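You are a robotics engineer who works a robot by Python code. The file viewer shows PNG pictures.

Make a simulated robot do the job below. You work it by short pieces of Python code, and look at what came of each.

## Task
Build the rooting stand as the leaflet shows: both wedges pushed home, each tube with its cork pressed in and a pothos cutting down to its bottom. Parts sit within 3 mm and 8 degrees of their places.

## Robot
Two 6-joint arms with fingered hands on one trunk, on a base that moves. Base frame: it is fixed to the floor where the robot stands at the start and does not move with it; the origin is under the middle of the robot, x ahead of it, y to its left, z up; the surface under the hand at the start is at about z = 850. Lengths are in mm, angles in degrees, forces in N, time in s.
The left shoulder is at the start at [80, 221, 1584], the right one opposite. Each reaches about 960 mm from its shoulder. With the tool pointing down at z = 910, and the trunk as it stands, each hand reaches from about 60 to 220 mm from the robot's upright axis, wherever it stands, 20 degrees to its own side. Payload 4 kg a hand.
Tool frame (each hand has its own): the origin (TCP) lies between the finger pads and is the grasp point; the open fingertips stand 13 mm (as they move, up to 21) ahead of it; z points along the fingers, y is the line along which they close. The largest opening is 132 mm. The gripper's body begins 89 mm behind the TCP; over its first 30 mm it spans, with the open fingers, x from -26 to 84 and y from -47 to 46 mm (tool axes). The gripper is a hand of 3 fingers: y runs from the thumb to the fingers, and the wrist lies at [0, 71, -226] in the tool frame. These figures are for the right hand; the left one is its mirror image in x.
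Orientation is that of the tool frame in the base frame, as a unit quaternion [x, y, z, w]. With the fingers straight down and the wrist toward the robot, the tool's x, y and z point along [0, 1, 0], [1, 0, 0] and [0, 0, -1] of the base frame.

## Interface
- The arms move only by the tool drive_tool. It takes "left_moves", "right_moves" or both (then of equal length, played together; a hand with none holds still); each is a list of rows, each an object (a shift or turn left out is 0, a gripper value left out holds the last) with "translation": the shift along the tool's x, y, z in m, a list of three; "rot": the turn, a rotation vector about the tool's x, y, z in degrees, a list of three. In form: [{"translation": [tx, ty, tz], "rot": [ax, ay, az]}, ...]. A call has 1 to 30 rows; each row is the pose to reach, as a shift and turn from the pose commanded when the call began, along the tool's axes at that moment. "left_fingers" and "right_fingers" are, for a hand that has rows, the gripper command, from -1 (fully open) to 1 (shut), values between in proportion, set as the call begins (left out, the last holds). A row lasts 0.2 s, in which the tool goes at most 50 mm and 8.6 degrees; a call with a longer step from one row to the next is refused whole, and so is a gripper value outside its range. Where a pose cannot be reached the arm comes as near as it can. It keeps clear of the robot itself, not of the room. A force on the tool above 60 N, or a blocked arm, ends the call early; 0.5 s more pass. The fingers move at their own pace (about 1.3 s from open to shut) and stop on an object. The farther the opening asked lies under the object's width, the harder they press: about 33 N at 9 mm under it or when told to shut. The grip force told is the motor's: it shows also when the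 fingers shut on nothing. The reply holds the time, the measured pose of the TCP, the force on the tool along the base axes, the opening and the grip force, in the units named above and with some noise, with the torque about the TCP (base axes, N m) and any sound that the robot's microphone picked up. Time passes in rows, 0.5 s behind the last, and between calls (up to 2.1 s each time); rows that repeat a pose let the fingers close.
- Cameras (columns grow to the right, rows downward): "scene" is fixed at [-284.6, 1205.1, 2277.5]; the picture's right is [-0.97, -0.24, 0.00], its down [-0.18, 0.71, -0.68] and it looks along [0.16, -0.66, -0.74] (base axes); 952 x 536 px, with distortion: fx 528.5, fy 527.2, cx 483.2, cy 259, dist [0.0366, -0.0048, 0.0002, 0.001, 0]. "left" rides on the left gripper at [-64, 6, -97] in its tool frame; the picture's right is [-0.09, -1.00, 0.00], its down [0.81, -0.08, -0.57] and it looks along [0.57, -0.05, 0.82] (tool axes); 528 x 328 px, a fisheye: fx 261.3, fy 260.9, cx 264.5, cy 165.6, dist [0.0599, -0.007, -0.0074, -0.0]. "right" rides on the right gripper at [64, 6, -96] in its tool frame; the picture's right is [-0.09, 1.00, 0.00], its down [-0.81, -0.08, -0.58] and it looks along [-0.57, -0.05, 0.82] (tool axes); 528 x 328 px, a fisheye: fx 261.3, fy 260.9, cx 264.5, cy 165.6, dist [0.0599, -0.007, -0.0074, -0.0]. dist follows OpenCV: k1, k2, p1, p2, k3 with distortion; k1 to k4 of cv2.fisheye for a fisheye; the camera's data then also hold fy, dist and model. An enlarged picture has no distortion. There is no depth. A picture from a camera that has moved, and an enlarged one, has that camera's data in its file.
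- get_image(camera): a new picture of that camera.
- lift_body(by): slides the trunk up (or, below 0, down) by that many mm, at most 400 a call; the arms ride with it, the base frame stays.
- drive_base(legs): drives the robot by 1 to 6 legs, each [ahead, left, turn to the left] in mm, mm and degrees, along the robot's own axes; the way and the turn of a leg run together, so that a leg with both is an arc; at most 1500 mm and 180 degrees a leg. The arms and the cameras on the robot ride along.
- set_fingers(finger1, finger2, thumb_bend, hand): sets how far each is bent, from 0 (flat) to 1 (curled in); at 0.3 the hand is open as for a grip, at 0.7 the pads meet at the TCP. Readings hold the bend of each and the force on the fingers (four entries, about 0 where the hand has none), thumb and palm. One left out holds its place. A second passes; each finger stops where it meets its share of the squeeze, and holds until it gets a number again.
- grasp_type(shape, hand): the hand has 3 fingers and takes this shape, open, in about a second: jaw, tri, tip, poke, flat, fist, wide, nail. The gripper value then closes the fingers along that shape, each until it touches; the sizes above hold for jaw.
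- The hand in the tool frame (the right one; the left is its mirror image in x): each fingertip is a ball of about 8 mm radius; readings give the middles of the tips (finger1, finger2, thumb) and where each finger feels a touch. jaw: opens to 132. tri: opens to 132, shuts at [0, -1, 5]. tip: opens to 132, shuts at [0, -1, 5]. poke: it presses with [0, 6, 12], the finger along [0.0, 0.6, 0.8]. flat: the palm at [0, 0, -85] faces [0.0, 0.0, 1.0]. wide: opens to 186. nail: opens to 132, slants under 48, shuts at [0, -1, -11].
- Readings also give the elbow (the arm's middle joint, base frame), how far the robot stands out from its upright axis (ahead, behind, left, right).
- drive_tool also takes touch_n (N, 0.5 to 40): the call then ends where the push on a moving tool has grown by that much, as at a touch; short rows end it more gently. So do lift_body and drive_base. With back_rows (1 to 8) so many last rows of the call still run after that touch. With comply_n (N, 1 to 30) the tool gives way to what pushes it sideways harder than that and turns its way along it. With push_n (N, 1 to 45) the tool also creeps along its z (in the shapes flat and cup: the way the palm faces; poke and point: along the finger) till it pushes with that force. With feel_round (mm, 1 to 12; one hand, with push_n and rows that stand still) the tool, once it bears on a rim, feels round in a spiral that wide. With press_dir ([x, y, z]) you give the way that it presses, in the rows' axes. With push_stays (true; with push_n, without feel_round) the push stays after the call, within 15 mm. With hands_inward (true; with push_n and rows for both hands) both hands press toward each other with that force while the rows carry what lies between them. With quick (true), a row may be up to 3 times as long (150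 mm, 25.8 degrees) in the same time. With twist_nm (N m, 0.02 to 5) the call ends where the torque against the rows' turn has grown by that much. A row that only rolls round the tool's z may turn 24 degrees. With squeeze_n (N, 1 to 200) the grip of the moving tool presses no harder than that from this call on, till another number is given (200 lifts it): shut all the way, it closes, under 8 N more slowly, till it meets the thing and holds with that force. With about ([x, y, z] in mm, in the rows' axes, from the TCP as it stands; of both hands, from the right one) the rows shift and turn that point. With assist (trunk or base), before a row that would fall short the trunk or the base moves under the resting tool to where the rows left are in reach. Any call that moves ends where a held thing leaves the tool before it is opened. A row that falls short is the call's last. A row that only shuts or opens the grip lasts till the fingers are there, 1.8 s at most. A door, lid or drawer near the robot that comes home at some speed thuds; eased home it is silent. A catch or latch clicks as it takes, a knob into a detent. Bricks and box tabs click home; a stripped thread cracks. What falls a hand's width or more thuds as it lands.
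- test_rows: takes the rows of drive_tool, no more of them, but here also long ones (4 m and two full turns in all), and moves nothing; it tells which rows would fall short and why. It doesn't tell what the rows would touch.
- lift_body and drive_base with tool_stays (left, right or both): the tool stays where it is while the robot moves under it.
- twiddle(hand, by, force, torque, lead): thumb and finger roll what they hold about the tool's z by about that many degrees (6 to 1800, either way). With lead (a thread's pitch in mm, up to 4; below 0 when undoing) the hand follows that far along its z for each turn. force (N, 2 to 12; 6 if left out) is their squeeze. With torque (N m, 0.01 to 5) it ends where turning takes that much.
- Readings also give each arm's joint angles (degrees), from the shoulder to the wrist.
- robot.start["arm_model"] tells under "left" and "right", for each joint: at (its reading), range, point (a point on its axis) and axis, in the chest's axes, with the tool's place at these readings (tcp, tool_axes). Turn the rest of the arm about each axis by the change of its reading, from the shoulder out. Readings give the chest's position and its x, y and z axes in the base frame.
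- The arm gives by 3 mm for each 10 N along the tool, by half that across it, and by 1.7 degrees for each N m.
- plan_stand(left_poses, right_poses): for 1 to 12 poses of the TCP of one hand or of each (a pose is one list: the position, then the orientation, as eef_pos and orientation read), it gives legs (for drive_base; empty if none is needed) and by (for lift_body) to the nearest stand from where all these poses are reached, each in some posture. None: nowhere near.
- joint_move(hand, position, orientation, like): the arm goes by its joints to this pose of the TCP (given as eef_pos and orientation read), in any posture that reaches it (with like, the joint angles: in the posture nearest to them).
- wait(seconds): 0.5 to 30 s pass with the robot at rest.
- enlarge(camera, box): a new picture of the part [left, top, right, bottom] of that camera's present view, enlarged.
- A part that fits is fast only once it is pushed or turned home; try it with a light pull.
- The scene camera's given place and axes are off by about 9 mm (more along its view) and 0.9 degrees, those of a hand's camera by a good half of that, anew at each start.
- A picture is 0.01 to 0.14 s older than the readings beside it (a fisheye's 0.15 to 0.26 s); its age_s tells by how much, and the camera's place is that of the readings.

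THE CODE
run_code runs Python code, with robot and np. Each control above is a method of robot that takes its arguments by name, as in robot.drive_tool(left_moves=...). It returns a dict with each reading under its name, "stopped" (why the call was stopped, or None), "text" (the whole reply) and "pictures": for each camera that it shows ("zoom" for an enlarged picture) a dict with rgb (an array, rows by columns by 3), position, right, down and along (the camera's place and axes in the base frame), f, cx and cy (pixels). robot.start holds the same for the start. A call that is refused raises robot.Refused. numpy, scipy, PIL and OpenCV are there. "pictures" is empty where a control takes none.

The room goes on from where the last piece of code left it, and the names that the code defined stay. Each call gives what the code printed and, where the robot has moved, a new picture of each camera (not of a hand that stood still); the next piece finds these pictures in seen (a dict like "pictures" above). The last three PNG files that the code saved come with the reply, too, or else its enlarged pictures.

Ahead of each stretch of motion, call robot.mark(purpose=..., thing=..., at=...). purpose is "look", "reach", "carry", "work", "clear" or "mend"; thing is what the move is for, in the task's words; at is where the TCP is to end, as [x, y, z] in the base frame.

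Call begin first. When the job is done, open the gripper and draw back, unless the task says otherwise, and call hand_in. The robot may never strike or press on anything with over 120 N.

Request:
begin()

```text
The code runs in /workdir/runs/start0.
time: 0.0
left_eef_pos: [728.8, 220.7, 1083.1]
left_orientation: [0.685, 0.686, 0.175, 0.174]
left_wrist_force: [0.2, -0.5, -1.0]
left_moment: [0.01, 0.02, -0.02]
left_finger_gap: 132.2
left_gripper_force: 0.1
left_shape: jaw
left_bend: [0.3, 0.3, 0.3]
left_finger forces: [0.0, 0.0, 0.1, 0.1, 0.0, 0.1]
left_fingertips: [[-11.8, 74.0, 4.5], [11.9, 74.2, 5.3], [0.4, -75.7, 3.6]]
left_joint angles: [0.0, 36.5, 0.0, 62.0, 0.0, -109.8, 0.0]
left_elbow: [335.1, 219.5, 1305.5]
right_eef_pos: [672.0, -119.8, 1081.6]
right_orientation: [0.707, 0.707, 0.0, -0.001]
right_wrist_force: [-0.3, 0.0, -0.7]
right_moment: [0.02, 0.01, -0.02]
right_finger_gap: 132.0
right_gripper_force: 0.2
right_shape: jaw
right_bend: [0.3, 0.3, 0.3]
right_finger forces: [0.0, 0.0, 0.0, 0.0, 0.0, 0.0]
right_fingertips: [[11.6, 74.1, 4.8], [-12.0, 73.9, 5.3], [-0.4, -75.1, 3.6]]
right_joint angles: [-8.7, 60.1, 0.0, 15.9, 6.1, -115.4, 9.3]
right_elbow: [422.6, -169.6, 1429.5]
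trunk travel left (down, up): [-836.0, 4.0]
robot x, y, heading: [1.7, -2.2, 0.0]
stands out: [807.0, 290.0, 293.0, 302.0]
chest position: [5.9, 1.5, 1583.1]
chest axes: [[1.0, 0.0, -0.0039], [0.0, 1.0, -0.0003], [0.0039, 0.0003, 1.0]]
at 0 s; pictures: scene, right, left
```

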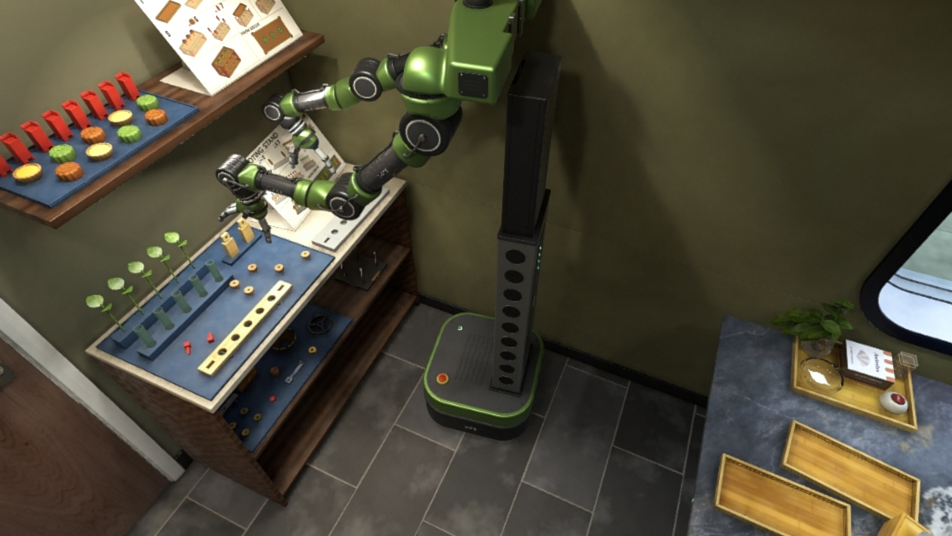

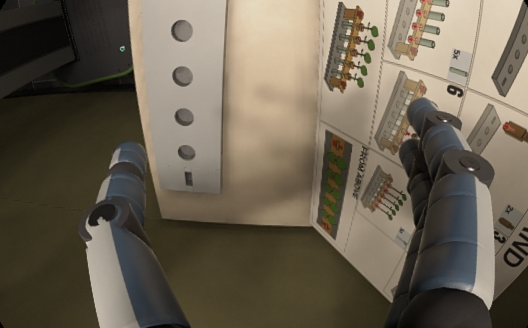

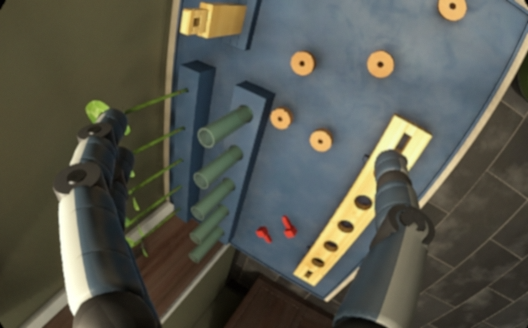

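```python
import numpy as np, cv2, json
from PIL import Image
print(robot.start.keys())
for k,v in robot.start['pictures'].items():
    print(k,{a:b for a,b in v.items() if a!='rgb'})
print(robot.start['arm_model'])
r=robot.enlarge(camera='scene',box=[230,105,410,255])
print(r['text'])
r=robot.enlarge(camera='scene',box=[70,200,350,420])
r=robot.enlarge(camera='right',box=[300,0,528,328])
```

```text
dict_keys(['stopped', 'text', 'time', 'left_eef_pos', 'left_orientation', 'left_wrist_force', 'left_moment', 'left_finger_gap', 'left_gripper_force', 'left_shape', 'left_bend', 'left_finger forces', 'left_fingertips', 'left_joint angles', 'left_elbow', 'right_eef_pos', 'right_orientation', 'right_wrist_force', 'right_moment', 'right_finger_gap', 'right_gripper_force', 'right_shape', 'right_bend', 'right_finger forces', 'right_fingertips', 'right_joint angles', 'right_elbow', 'trunk travel left (down, up)', 'robot x, y, heading', 'stands out', 'chest position', 'chest axes', 'pictures', 'arm_model'])
scene {'position': array([-284.6, 1205.1, 2277.5]), 'right': array([-0.9703, -0.2418,  0.    ]), 'down': array([-0.1781,  0.7147, -0.6764]), 'along': array([ 0.1636, -0.6563, -0.7366]), 'f': 528.5, 'cx': 483.2, 'cy': 259.0, 'fy': 527.2, 'dist': array([ 0.0366, -0.0048,  0.0002,  0.001 ,  0.    ]), 'model': 'radial', 'age_s': 0.037}
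right {'position': array([ 680. ,  -53.4, 1177.6]), 'right': array([ 0.9956, -0.0934, -0.0012]), 'down': array([-0.0756, -0.814 ,  0.5759]), 'along': array([-0.0548, -0.5734, -0.8175]), 'f': 261.3, 'cx': 264.5, 'cy': 165.6, 'fy': 260.9, 'dist': array([ 0.0599, -0.007 , -0.0074, -0.    ]), 'model': 'fisheye', 'age_s': 0.246}
left {'position': array([ 686. ,  156.5, 1171.9]), 'right': array([-0.8743, -0.0923, -0.4766]), 'down': array([-0.3409,  0.8156,  0.4676]), 'along': array([ 0.3455,  0.5712, -0.7445]), 'f': 261.3, 'cx': 264.5, 'cy': 165.6, 'fy': 260.9, 'dist': array([ 0.0599, -0.007 , -0.0074, -0.    ]), 'model': 'fisheye', 'age_s': 0.224}
{'left': {'at': [0.0, 36.55, 0.0, 62.05, 0.0, -109.78, 0.0], 'range': [[-107.0, 107.0], [-66.0, 124.0], [0.0, 0.0], [2.0, 147.0], [-164.0, 164.0], [-115.0, 115.0], [-172.0, 172.0]], 'point': [[73.3, 220.3, 104.1], [73.7, 220.4, 0.5], [141.1, 220.4, -89.6], [328.6, 220.4, -277.2], [442.6, 220.4, -297.9], [672.4, 220.4, -262.2], [659.1, 220.5, -330.9]], 'axis': [[-0.0039, -0.0003, 1.0], [0.0, -1.0, -0.0003], [0.0, 0.0, 0.0], [0.0, -1.0, -0.0003], [-0.9882, 0.0, -0.1533], [0.0, -1.0, -0.0004], [0.1902, -0.0003, 0.9817]], 'slides': [False, False, False, False, False, False, False], 'tcp': [720.1, 220.5, -493.8], 'tool_axes': [[0.0, 1.0, 0.0003], [0.8743, -0.0002, 0.4854], [0.4854, 0.0003, -0.8743]]}, 'right': {'at': [-8.69, 60.06, 0.0, 15.91, 6.15, -115.4, 9.34], 'range': [[-107.0, 107.0], [-66.0, 124.0], [0.0, 0.0], [2.0, 147.0], [-164.0, 164.0], [-115.0, 115.0], [-172.0, 172.0]], 'point': [[73.3, -221.3, 104.0], [73.7, -221.3, 0.4], [170.3, -206.6, -55.4], [414.3, -169.3, -152.5], [510.4, -154.7, -215.5], [733.7, -120.6, -271.0], [689.0, -120.6, -324.9]], 'axis': [[0.0039, 0.0003, -1.0], [0.151, -0.9885, 0.0003], [0.0, 0.0, 0.0], [0.151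, -0.9885, 0.0003], [0.96, 0.1466, -0.2386], [0.1249, -0.9867, -0.1037], [-0.6382, 0.0002, -0.7699]], 'slides': [False, False, False, False, False, False, False], 'tcp': [664.3, -120.5, -497.0], 'tool_axes': [[0.0, 1.0, 0.0002], [1.0, 0.0, 0.0059], [0.0059, 0.0002, -1.0]]}}
3.58 times; it has an f, cx and cy of its own
at 0 s; pictures: 002_zoom.png, 003_zoom.png, 004_zoom.png
```

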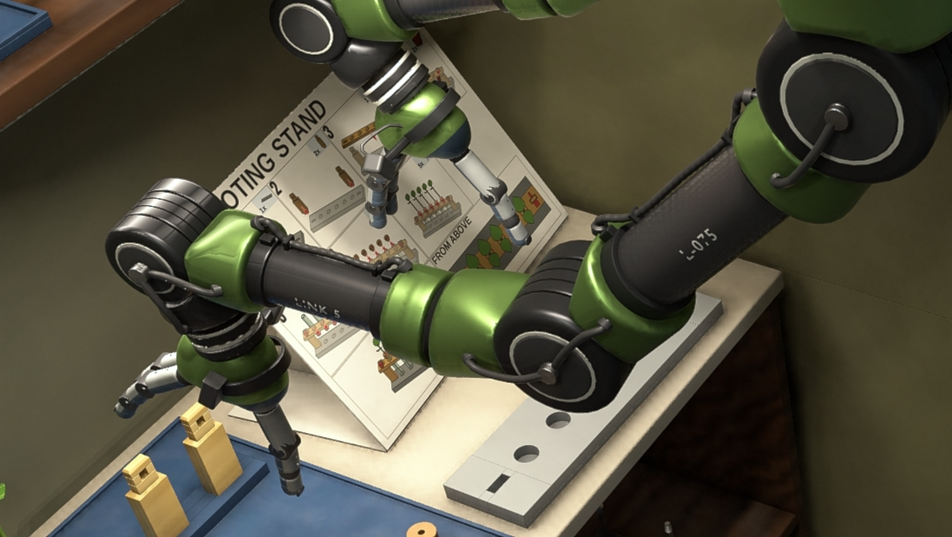

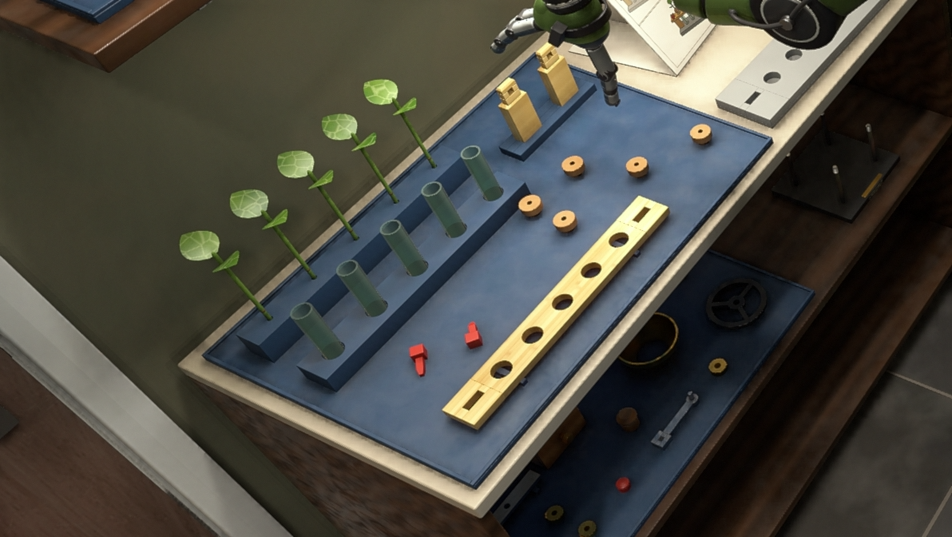

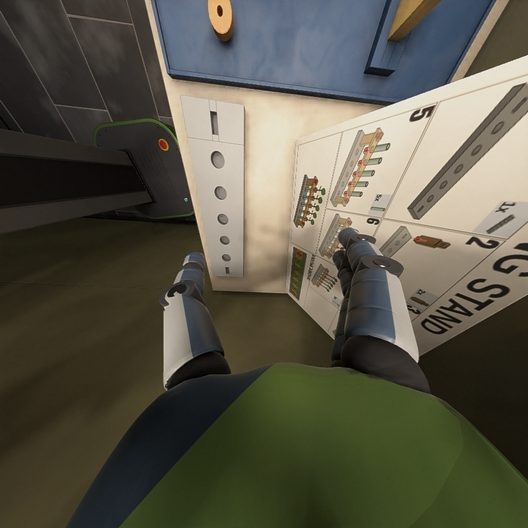

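```python
def show(r):
    p=r['pictures']['zoom']; print({a:b for a,b in p.items() if a!='rgb'}, p['rgb'].shape); return p
p1=show(robot.enlarge(camera='right',box=[310,0,420,110]))
p2=show(robot.enlarge(camera='right',box=[305,110,425,250]))
p3=show(robot.enlarge(camera='scene',box=[255,110,345,200]))
```

```text
{'position': array([ 680. ,  -53.4, 1177.6]), 'right': array([ 0.9956, -0.0934, -0.0012]), 'down': array([-0.0756, -0.814 ,  0.5759]), 'along': array([-0.0548, -0.5734, -0.8175]), 'f': 886.0, 'cx': -153.0, 'cy': 720.8, 'age_s': 0.246} (528, 528, 3)
{'position': array([ 680. ,  -53.4, 1177.6]), 'right': array([ 0.9956, -0.0934, -0.0012]), 'down': array([-0.0756, -0.814 ,  0.5759]), 'along': array([-0.0548, -0.5734, -0.8175]), 'f': 856.1, 'cx': -107.4, 'cy': 206.9, 'age_s': 0.246} (528, 528, 3)
{'position': array([-284.6, 1205.1, 2277.5]), 'right': array([-0.9703, -0.2418,  0.    ]), 'down': array([-0.1781,  0.7147, -0.6764]), 'along': array([ 0.1636, -0.6563, -0.7366]), 'f': 3157.7, 'cx': 1564.8, 'cy': 888.2, 'age_s': 0.037} (537, 952, 3)
at 0 s; pictures: 005_zoom.png, 006_zoom.png, 007_zoom.png
```

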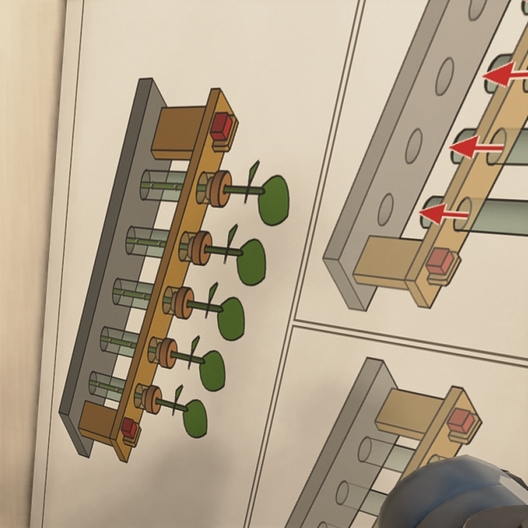

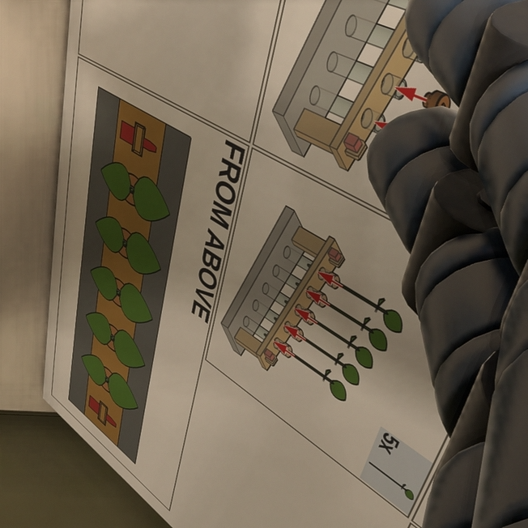

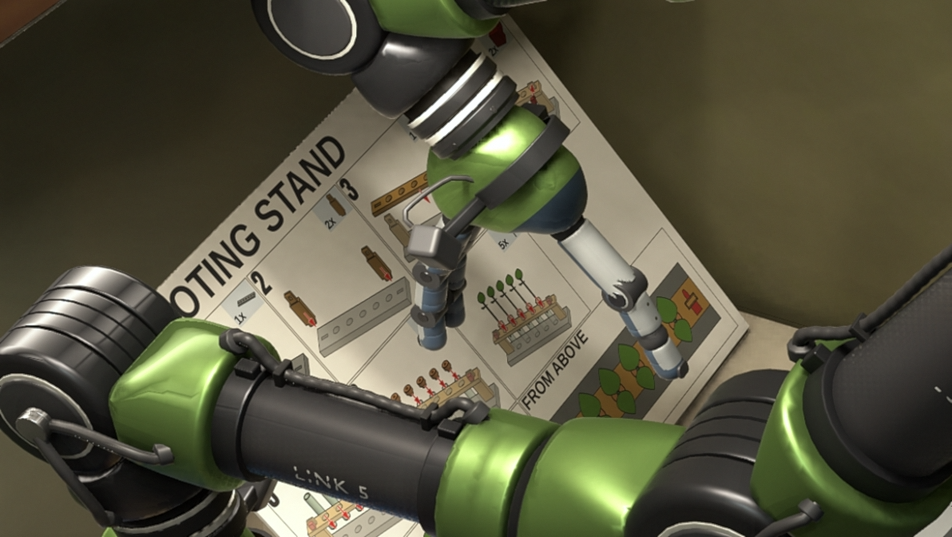

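```python
from scipy.spatial.transform import Rotation as Rot
import os
Z={}
def zoom(cam,box,name=None):
    p=robot.enlarge(camera=cam,box=[float(b) for b in box])['pictures']['zoom']
    if name: Z[name]=p
    return p
def save(img,name,scale=1,rot=0):
    if isinstance(img,dict): img=img['rgb']
    im=np.rot90(img,rot).copy()
    if scale!=1: im=cv2.resize(im,None,fx=scale,fy=scale,interpolation=cv2.INTER_CUBIC)
    Image.fromarray(im).save(name)
def ray(p,u,v):
    if 'model' not in p or p.get('dist') is None:
        x=(u-p['cx'])/p['f']; y=(v-p['cy'])/p.get('fy',p['f'])
    else:
        K=np.array([[p['f'],0,p['cx']],[0,p['fy'],p['cy']],[0,0,1.]])
        pt=np.array([[[u,v]]],float)
        if p['model']=='fisheye':
            x,y=cv2.fisheye.undistortPoints(pt,K,np.array(p['dist'],float))[0,0]
        else:
            x,y=cv2.undistortPoints(pt,K,np.array(p['dist'],float))[0,0]
    d=np.array(p['right'])*x+np.array(p['down'])*y+np.array(p['along'])
    return np.array(p['position'],float), d/np.linalg.norm(d)
def onz(p,u,v,z):
    o,d=ray(p,u,v); return o+d*(z-o[2])/d[2]
def proj(p,P):
    P=np.atleast_2d(np.array(P,float))-p['position']
    c=np.stack([P@p['right'],P@p['down'],P@p['along']],1)
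    if 'model' not in p or p.get('dist') is None:
        out=np.stack([p['cx']+p['f']*c[:,0]/c[:,2],p['cy']+p.get('fy',p['f'])*c[:,1]/c[:,2]],1)
    else:
        K=np.array([[p['f'],0,p['cx']],[0,p['fy'],p['cy']],[0,0,1.]])
        if p['model']=='fisheye':
            out=cv2.fisheye.projectPoints(c.reshape(-1,1,3),np.zeros(3),np.zeros(3),K,np.array(p['dist'],float))[0].reshape(-1,2)
        else:
            out=cv2.projectPoints(c,np.zeros(3),np.zeros(3),K,np.array(p['dist'],float))[0].reshape(-1,2)
    return out
def tri(*rays):
    A=np.zeros((3,3));b=np.zeros(3)
    for o,d in rays:
        M=np.eye(3)-np.outer(d,d);A+=M;b+=M@o
    P=np.linalg.solve(A,b)
    return P,[round(float(np.linalg.norm(np.cross(P-o,d))),2) for o,d in rays]
np.set_printoptions(precision=2,suppress=True,linewidth=160)
S0=robot.start['pictures']
a=zoom('right',[312,125,362,235],'lf_above'); save(a,'a.png',2,1)
b=zoom('right',[320,0,385,95],'lf_fin'); save(b,'b.png',2,1)
c=zoom('right',[380,0,528,120],'lf_c'); save(c,'c.png',2,1)
```

```text
at 0 s; pictures: a.png, b.png, c.png
```

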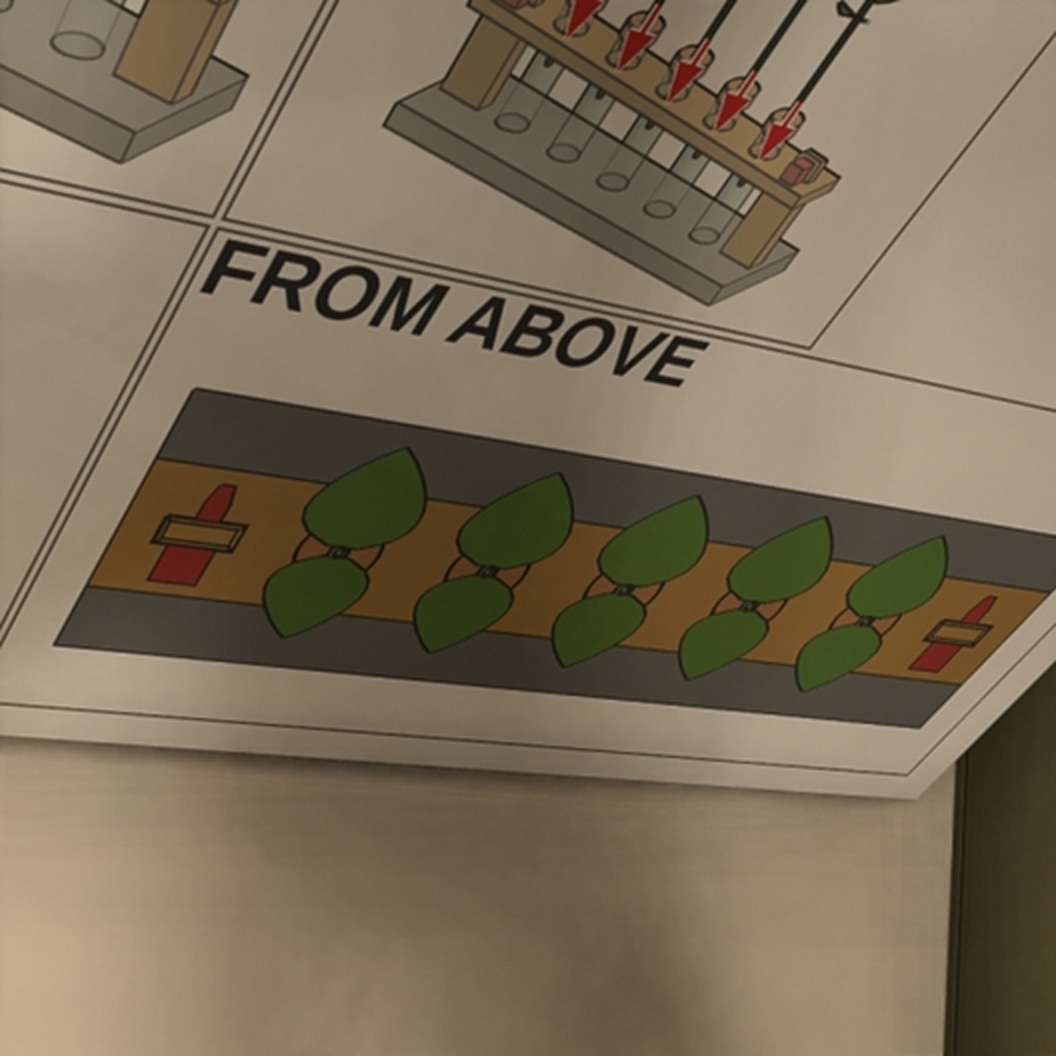

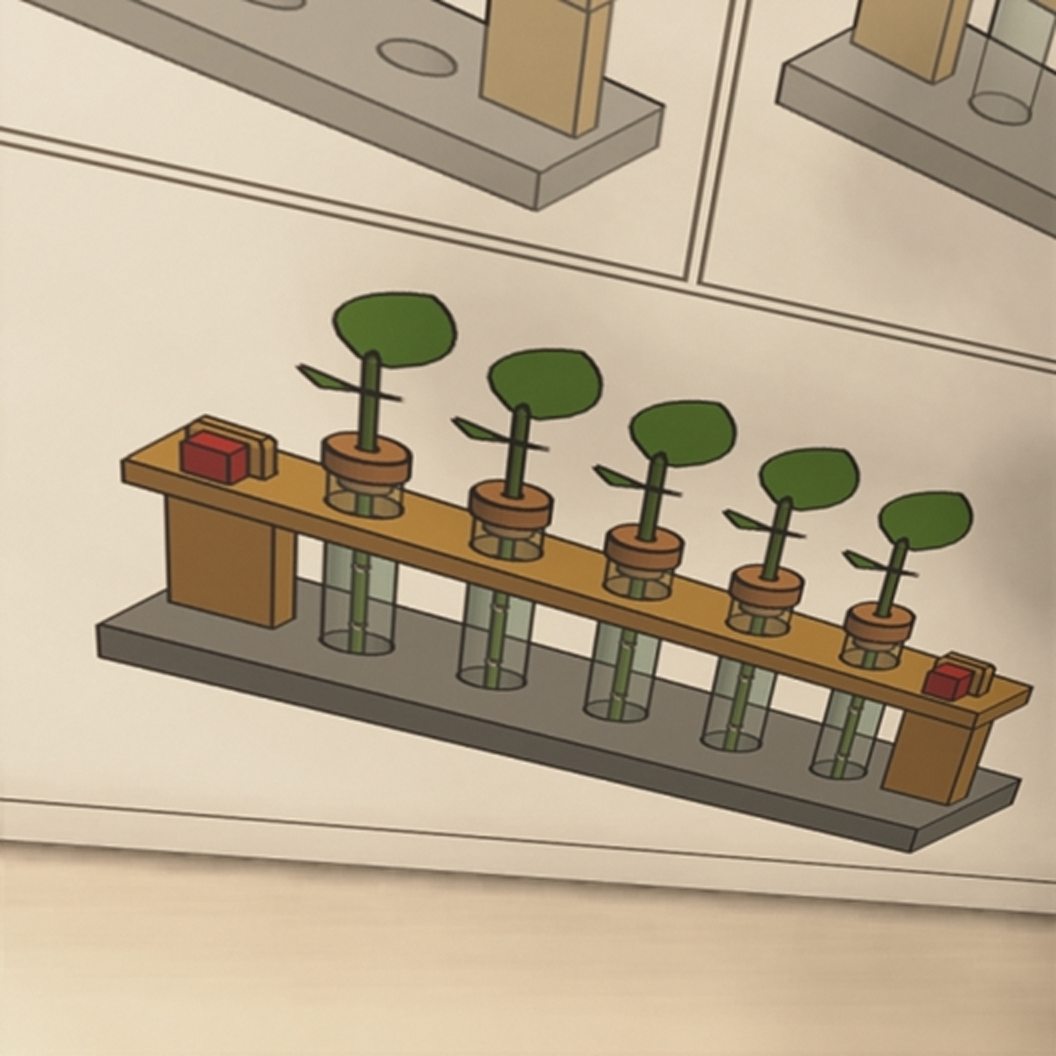

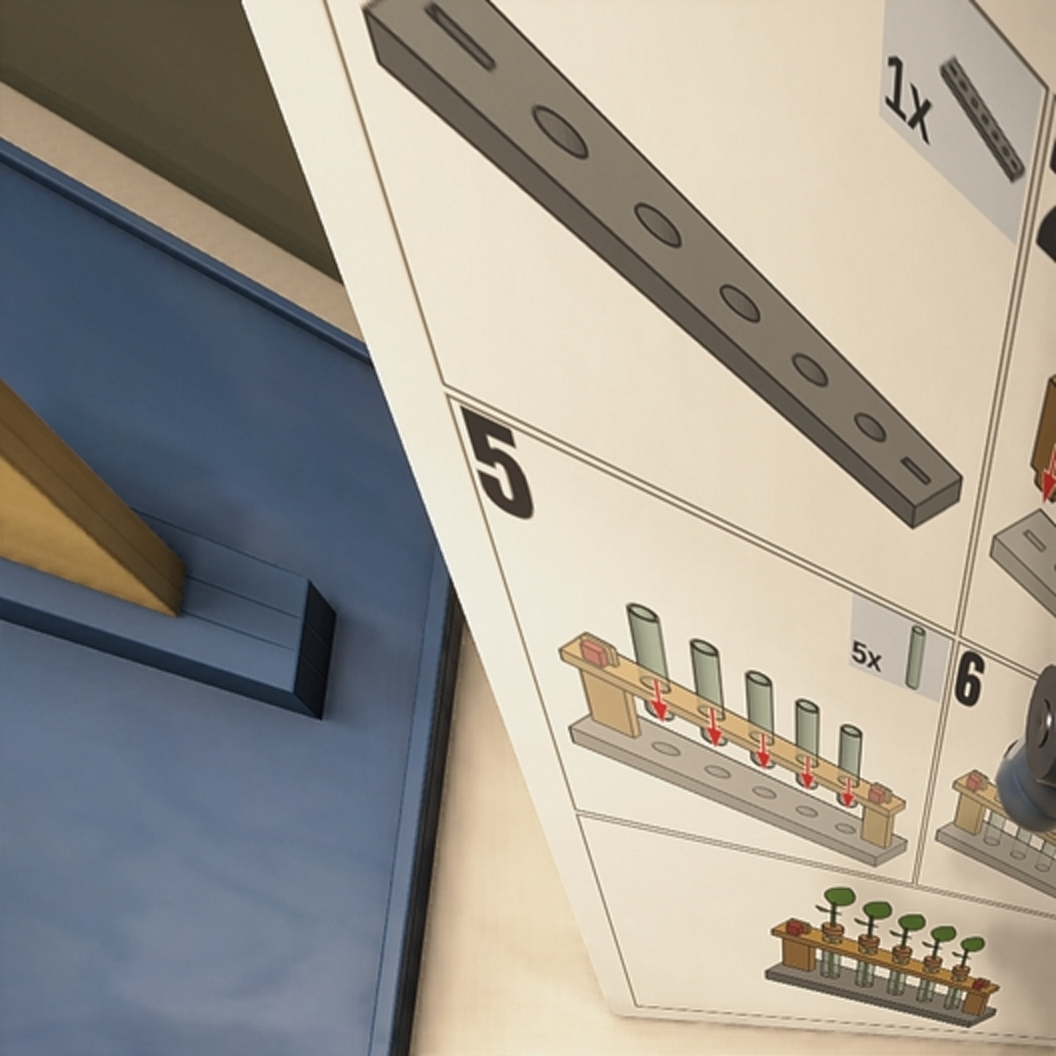

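```python
a=zoom('left',[170,0,270,70],'L_post'); save(a,'a.png',2)
b=zoom('left',[245,200,310,255],'L_wedge'); save(b,'b.png',2)
c=zoom('left',[255,35,400,165],'L_cork'); save(c,'c.png',2)
```

```text
at 0 s; pictures: a.png, b.png, c.png
```

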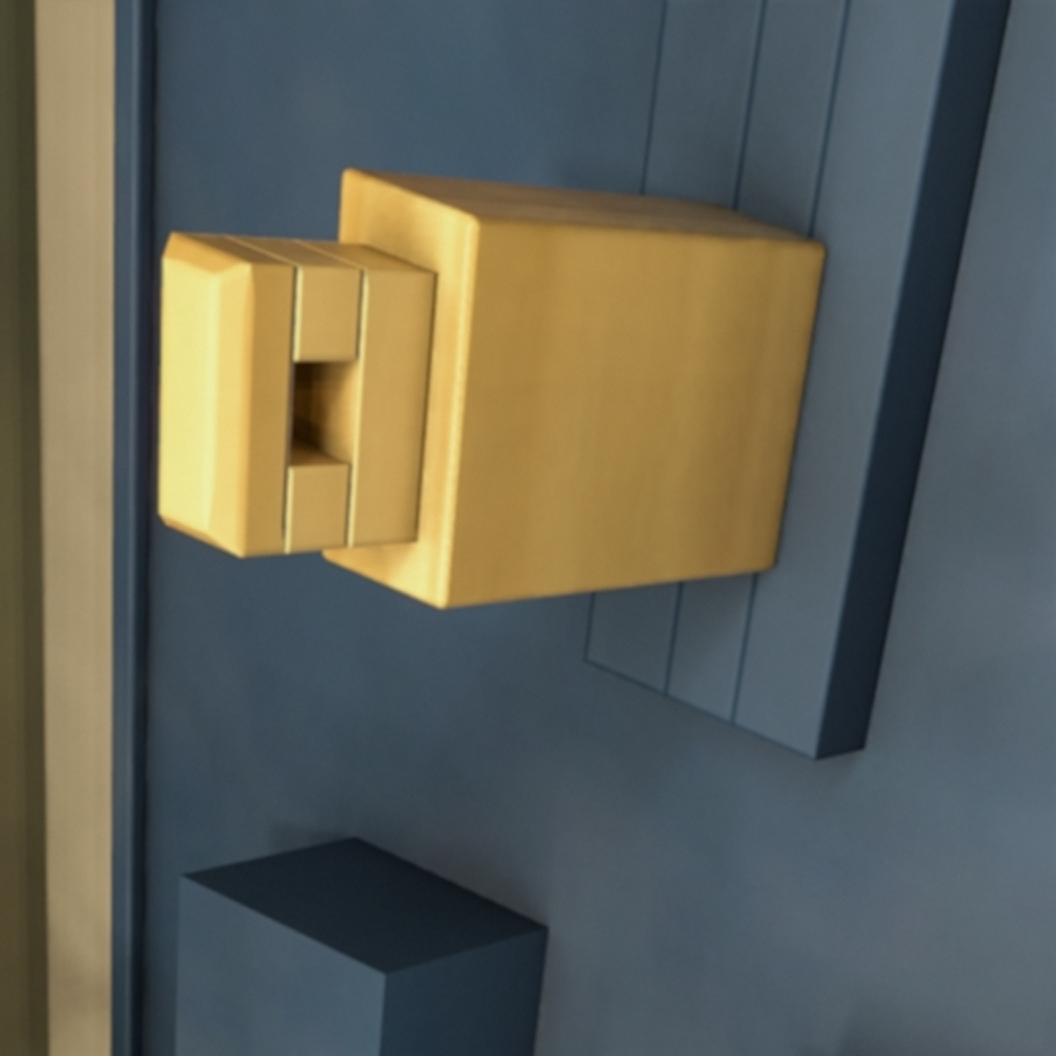

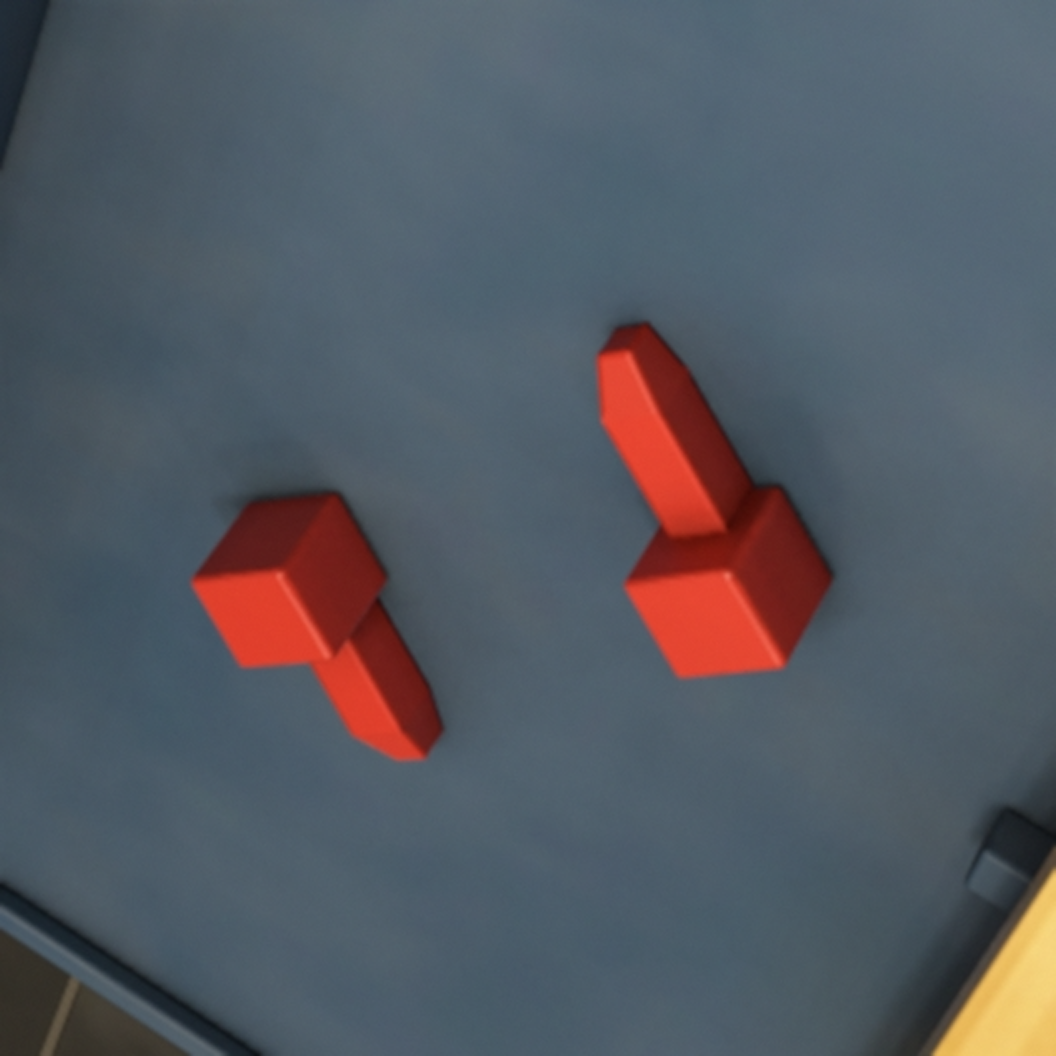

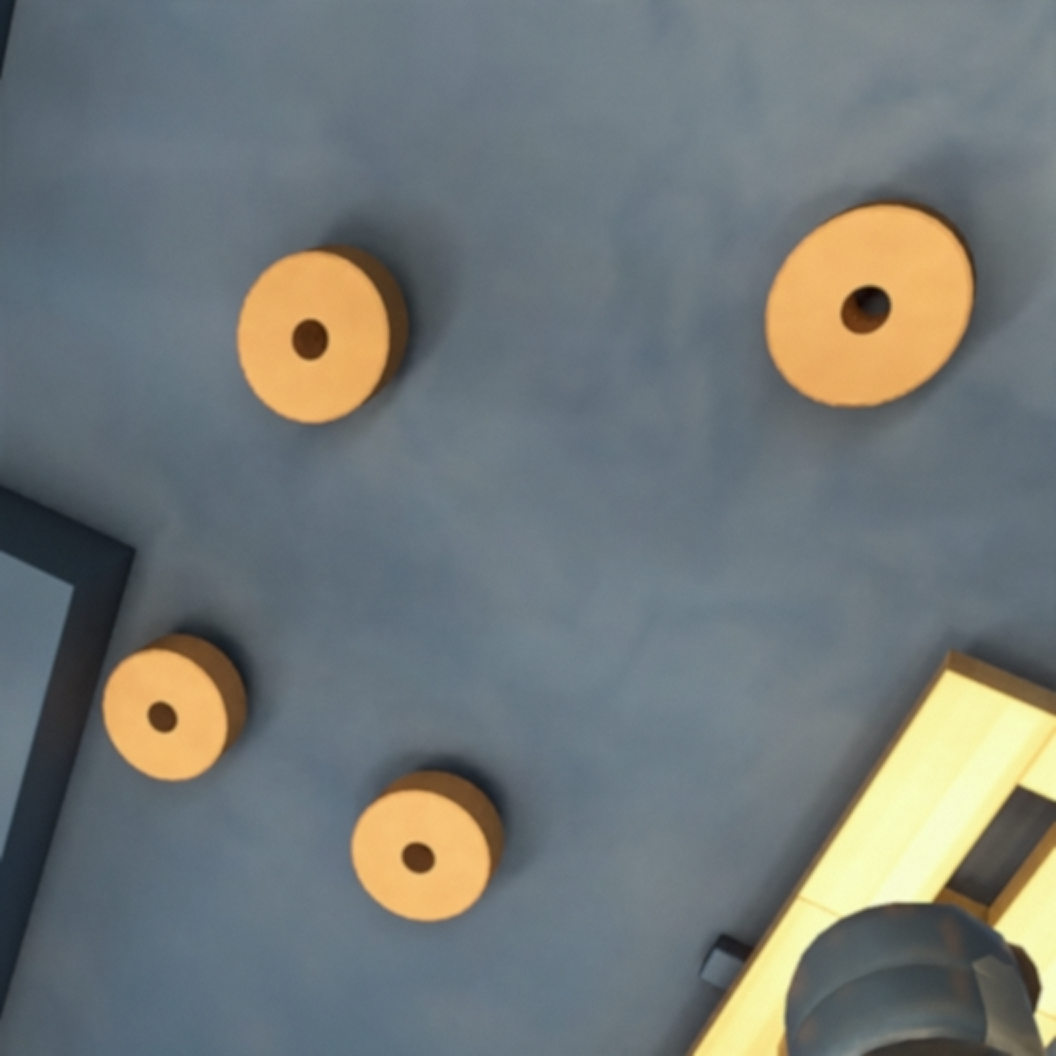

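```python
a=zoom('scene',[160,315,250,385],'S_wedge'); save(a,'a.png',1.5)
b=zoom('scene',[200,205,320,300],'S_post'); save(b,'b.png',1.5)
c=zoom('scene',[80,225,230,365],'S_tubes'); save(c,'c.png',1.5)
```

```text
at 0 s; pictures: a.png, b.png, c.png
```

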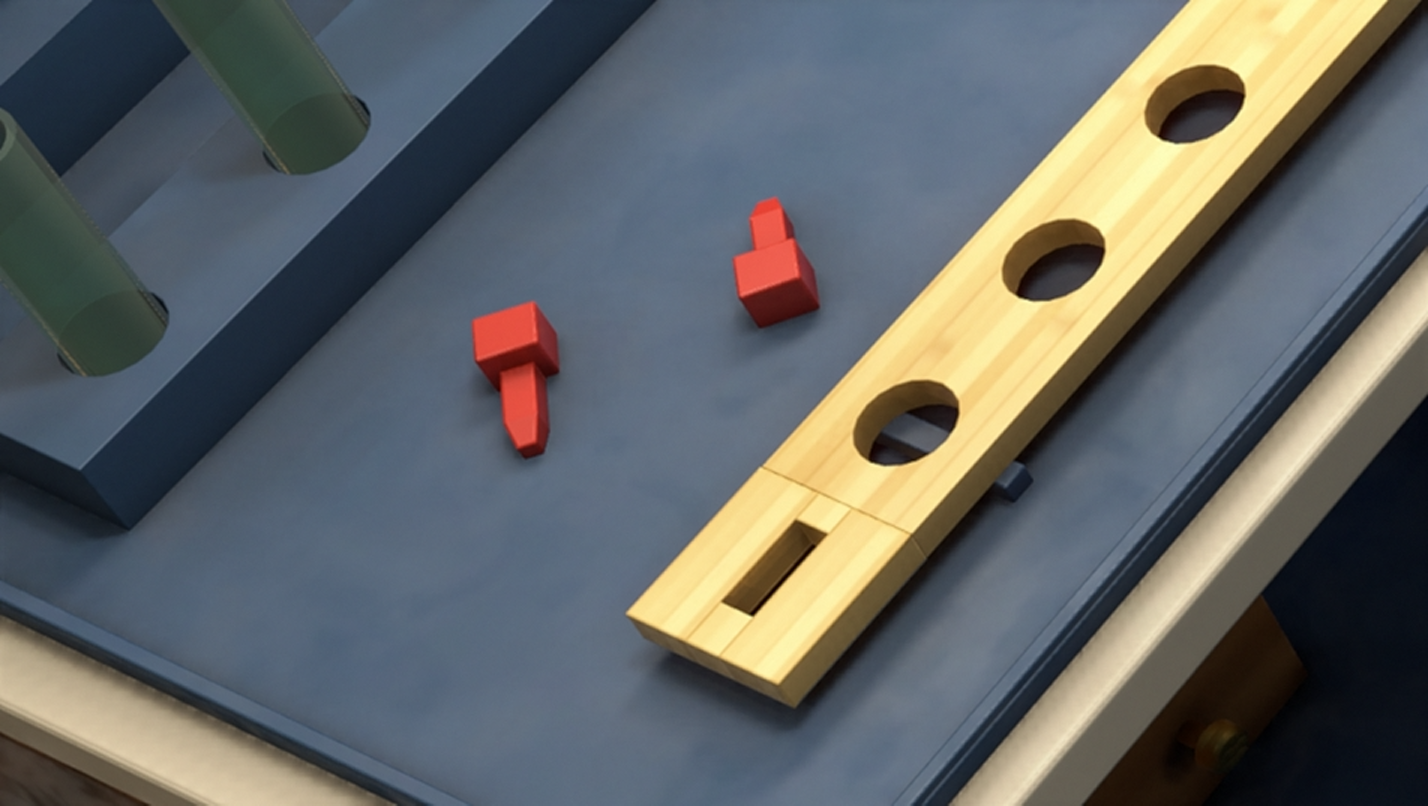

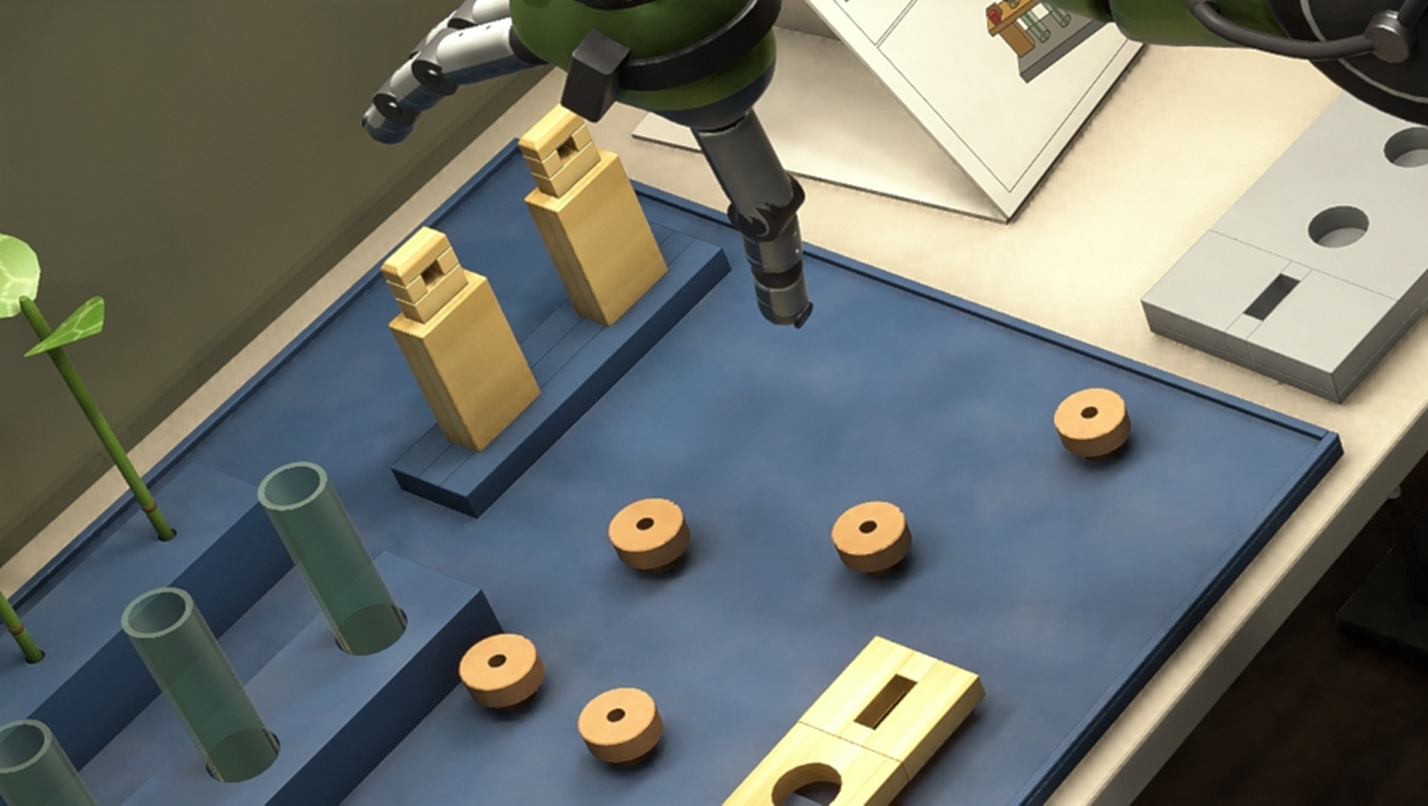

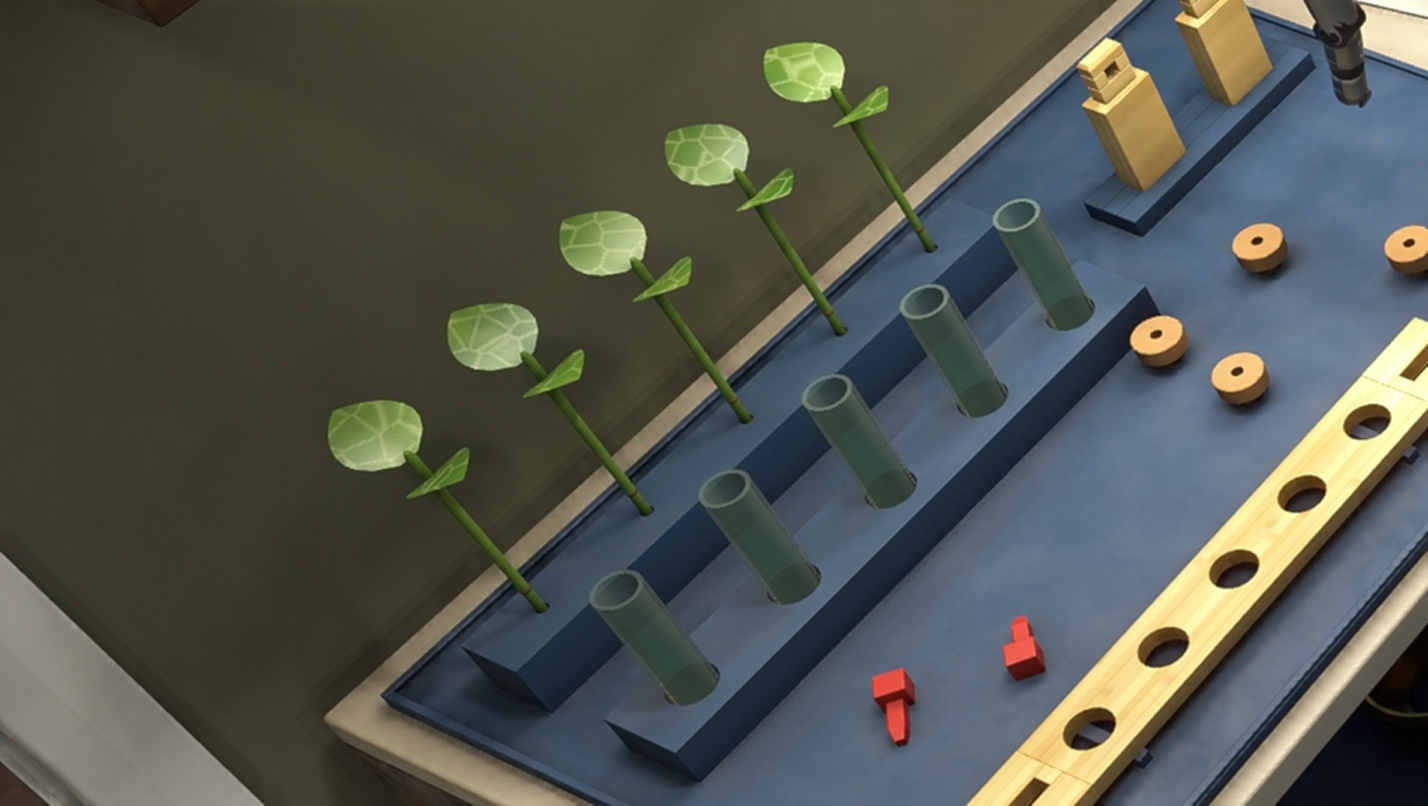

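```python
def R2(n,u,v,s): return ray(Z[n],(u+0.5)/s-0.5,(v+0.5)/s-0.5)
prs={
'corkA':(('L_cork',310,339,2),('S_post',646,523,1.5)),
'corkB':(('L_cork',866,310,2),('S_post',868,526,1.5)),
'corkC':(('L_cork',162,717,2),('S_post',497,661,1.5)),
'corkD':(('L_cork',418,857,2),('S_post',616,715,1.5)),
'rail_c1':(('L_cork',947,668,2),('S_post',877,637,1.5)),
'post1_sh_front_left':(('L_post',443,606,2),('S_post',419,339,1.5)),
'post1_sh_front_right':(('L_post',475,218,2),('S_post',484,277,1.5)),
'post1_bot_front_left':(('L_post',775,569,2),('S_post',479,451,1.5)),
'post1_bot_front_right':(('L_post',826,245,2),('S_post',541,394,1.5)),
'pholder_corner_top':(('L_post',817,757,2),('S_post',467,501,1.5)),
'pholder_corner_bot':(('L_post',864,747,2),('S_post',476,517,1.5)),
'w1_head_top':(('L_wedge',260,620,2),('S_wedge',508,335,1.5)),
'w2_head_top':(('L_wedge',705,625,2),('S_wedge',768,268,1.5)),
}
for k,(a,b) in prs.items(): print(k,*tri(R2(*a),R2(*b)))
S=S0['scene']
for n,(u,v,z) in dict(tbl_nl=(212,412,850),tbl_fl=(86,349,850),tbl_nr=(406,181,850),base_nl=(333,250,870),base_fl=(313,242,870)).items(): print(n,onz(S,u,v,z))
Rr=S0['right']
for (u,v) in [(182,30),(183,75),(184,116),(186,152),(189,178),(165,189),(221,193),(312,224),(160,218)]: print(u,v,onz(Rr,u,v,870))
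```

```text
corkA [779.68 215.05 911.29] [2.41, 2.41]
corkB [697.71 194.28 908.76] [2.55, 2.55]
corkC [801.83 290.48 903.16] [4.75, 4.75]
corkD [745.22 302.18 901.24] [2.54, 2.54]
rail_c1 [670.23 241.49 900.65] [2.3, 2.3]
post1_sh_front_left [866.17 194.62 970.38] [9.16, 9.16]
post1_sh_front_right [854.24 162.05 977.69] [8.76, 8.76]
post1_bot_front_left [864.35 195.36 908.2 ] [6.97, 6.97]
post1_bot_front_right [854.97 162.74 912.54] [5.82, 5.82]
pholder_corner_top [860.65 216.22 901.26] [6.13, 6.13]
pholder_corner_bot [859.94 216.13 891.54] [6.42, 6.42]
w1_head_top [818.35 533.52 884.86] [6.23, 6.23]
w2_head_top [763.51 497.21 885.89] [5.12, 5.12]
tbl_nl [643.8  701.45 850.  ]
tbl_fl [1144.05  604.03  850.  ]
tbl_nr [ 458.76 -424.18  850.  ]
base_nl [573.07  40.57 870.  ]
base_fl [662.36  20.5  870.  ]
182 30 [583.35 -71.7  870.  ]
183 75 [ 573.27 -125.54  870.  ]
184 116 [ 561.65 -179.98  870.  ]
186 152 [ 550.24 -235.17  870.  ]
189 178 [ 542.36 -281.59  870.  ]
165 189 [ 495.49 -300.29  870.  ]
221 193 [ 586.3  -315.41  870.  ]
312 224 [ 730.73 -402.02  870.  ]
160 218 [ 461.91 -366.5   870.  ]
at 0 s; pictures: none, as the robot has not moved
```

```python
a=zoom('right',[420,130,528,328],'lf_d'); save(a,'a.png',2,1)
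b=zoom('scene',[0,0,350,240],'S_shelf'); save(b,'b.png',1.3)
c=zoom('right',[130,0,260,230],'R_base'); save(c,'c.png',2)
AM=robot.start['arm_model']
def rotm(ax,a):
    return Rot.from_rotvec(np.array(ax)/np.linalg.norm(ax)*np.radians(a)).as_matrix()
IDX=[0,1,3,4,5,6]
def _rod(k,a):
    c,s=np.cos(a),np.sin(a);K=np.array([[0,-k[2],k[1]],[k[2],0,-k[0]],[-k[1],k[0],0]]);return np.eye(3)+s*K+(1-c)*K@K
AMn={h:dict(at=np.array(AM[h]['at']),pt=np.array(AM[h]['point']),ax=[np.array(a)/max(np.linalg.norm(a),1e-9) for a in AM[h]['axis']],tcp=np.array(AM[h]['tcp']),R=np.array(AM[h]['tool_axes']).T,rng=np.array(AM[h]['range'])) for h in AM}
def fk(h,q,full=False):
    m=AMn[h];R=np.eye(3);t=np.zeros(3);pts=[];axs=[]
    for i in IDX:
        pts.append(R@m['pt'][i]+t);axs.append(R@m['ax'][i])
        Ri=_rod(m['ax'][i],np.radians(q[i]-m['at'][i]));ti=m['pt'][i]-Ri@m['pt'][i]
        t=R@ti+t;R=R@Ri
    p=R@m['tcp']+t;Rt=R@m['R']
    return (p,Rt,np.array(pts),np.array(axs)) if full else (p,Rt)
for h in ['left','right']:
    p,Rt,pts,axs=fk(h,AM[h]['at'],True)
    print(h,p,'\n',(pts-p)@Rt,'\n',axs@Rt, np.linalg.norm(np.diff(pts,axis=0),axis=1))
```

```text
left [ 720.1  220.5 -493.8] 
 [[  -0.02 -275.28 -836.7 ]
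 [   0.05 -325.21 -745.93]
 [  -0.04 -237.15 -379.41]
 [  -0.04 -147.53 -305.97]
 [  -0.03   70.71 -225.64]
 [   0.05   25.74 -172.03]] 
 [[ 0.    0.48 -0.88]
 [-1.    0.   -0.  ]
 [-1.    0.   -0.  ]
 [-0.   -0.94 -0.35]
 [-1.    0.    0.  ]
 [-0.    0.64 -0.77]] [103.6  376.95 115.86 232.56  69.98]
right [ 664.3 -120.5 -497. ] 
 [[-100.68 -587.45 -604.51]
 [-100.7  -587.67 -500.9 ]
 [ -48.73 -247.97 -345.98]
 [ -34.14 -152.24 -282.41]
 [  -0.05   70.73 -225.59]
 [  -0.07   25.72 -171.95]] 
 [[ 0.   -0.    1.  ]
 [-0.99  0.15  0.  ]
 [-0.99  0.15  0.  ]
 [ 0.15  0.96  0.24]
 [-0.99  0.12  0.1 ]
 [ 0.   -0.64  0.77]] [103.6  376.95 115.83 232.61  70.02]
at 0 s; pictures: a.png, b.png, c.png
```

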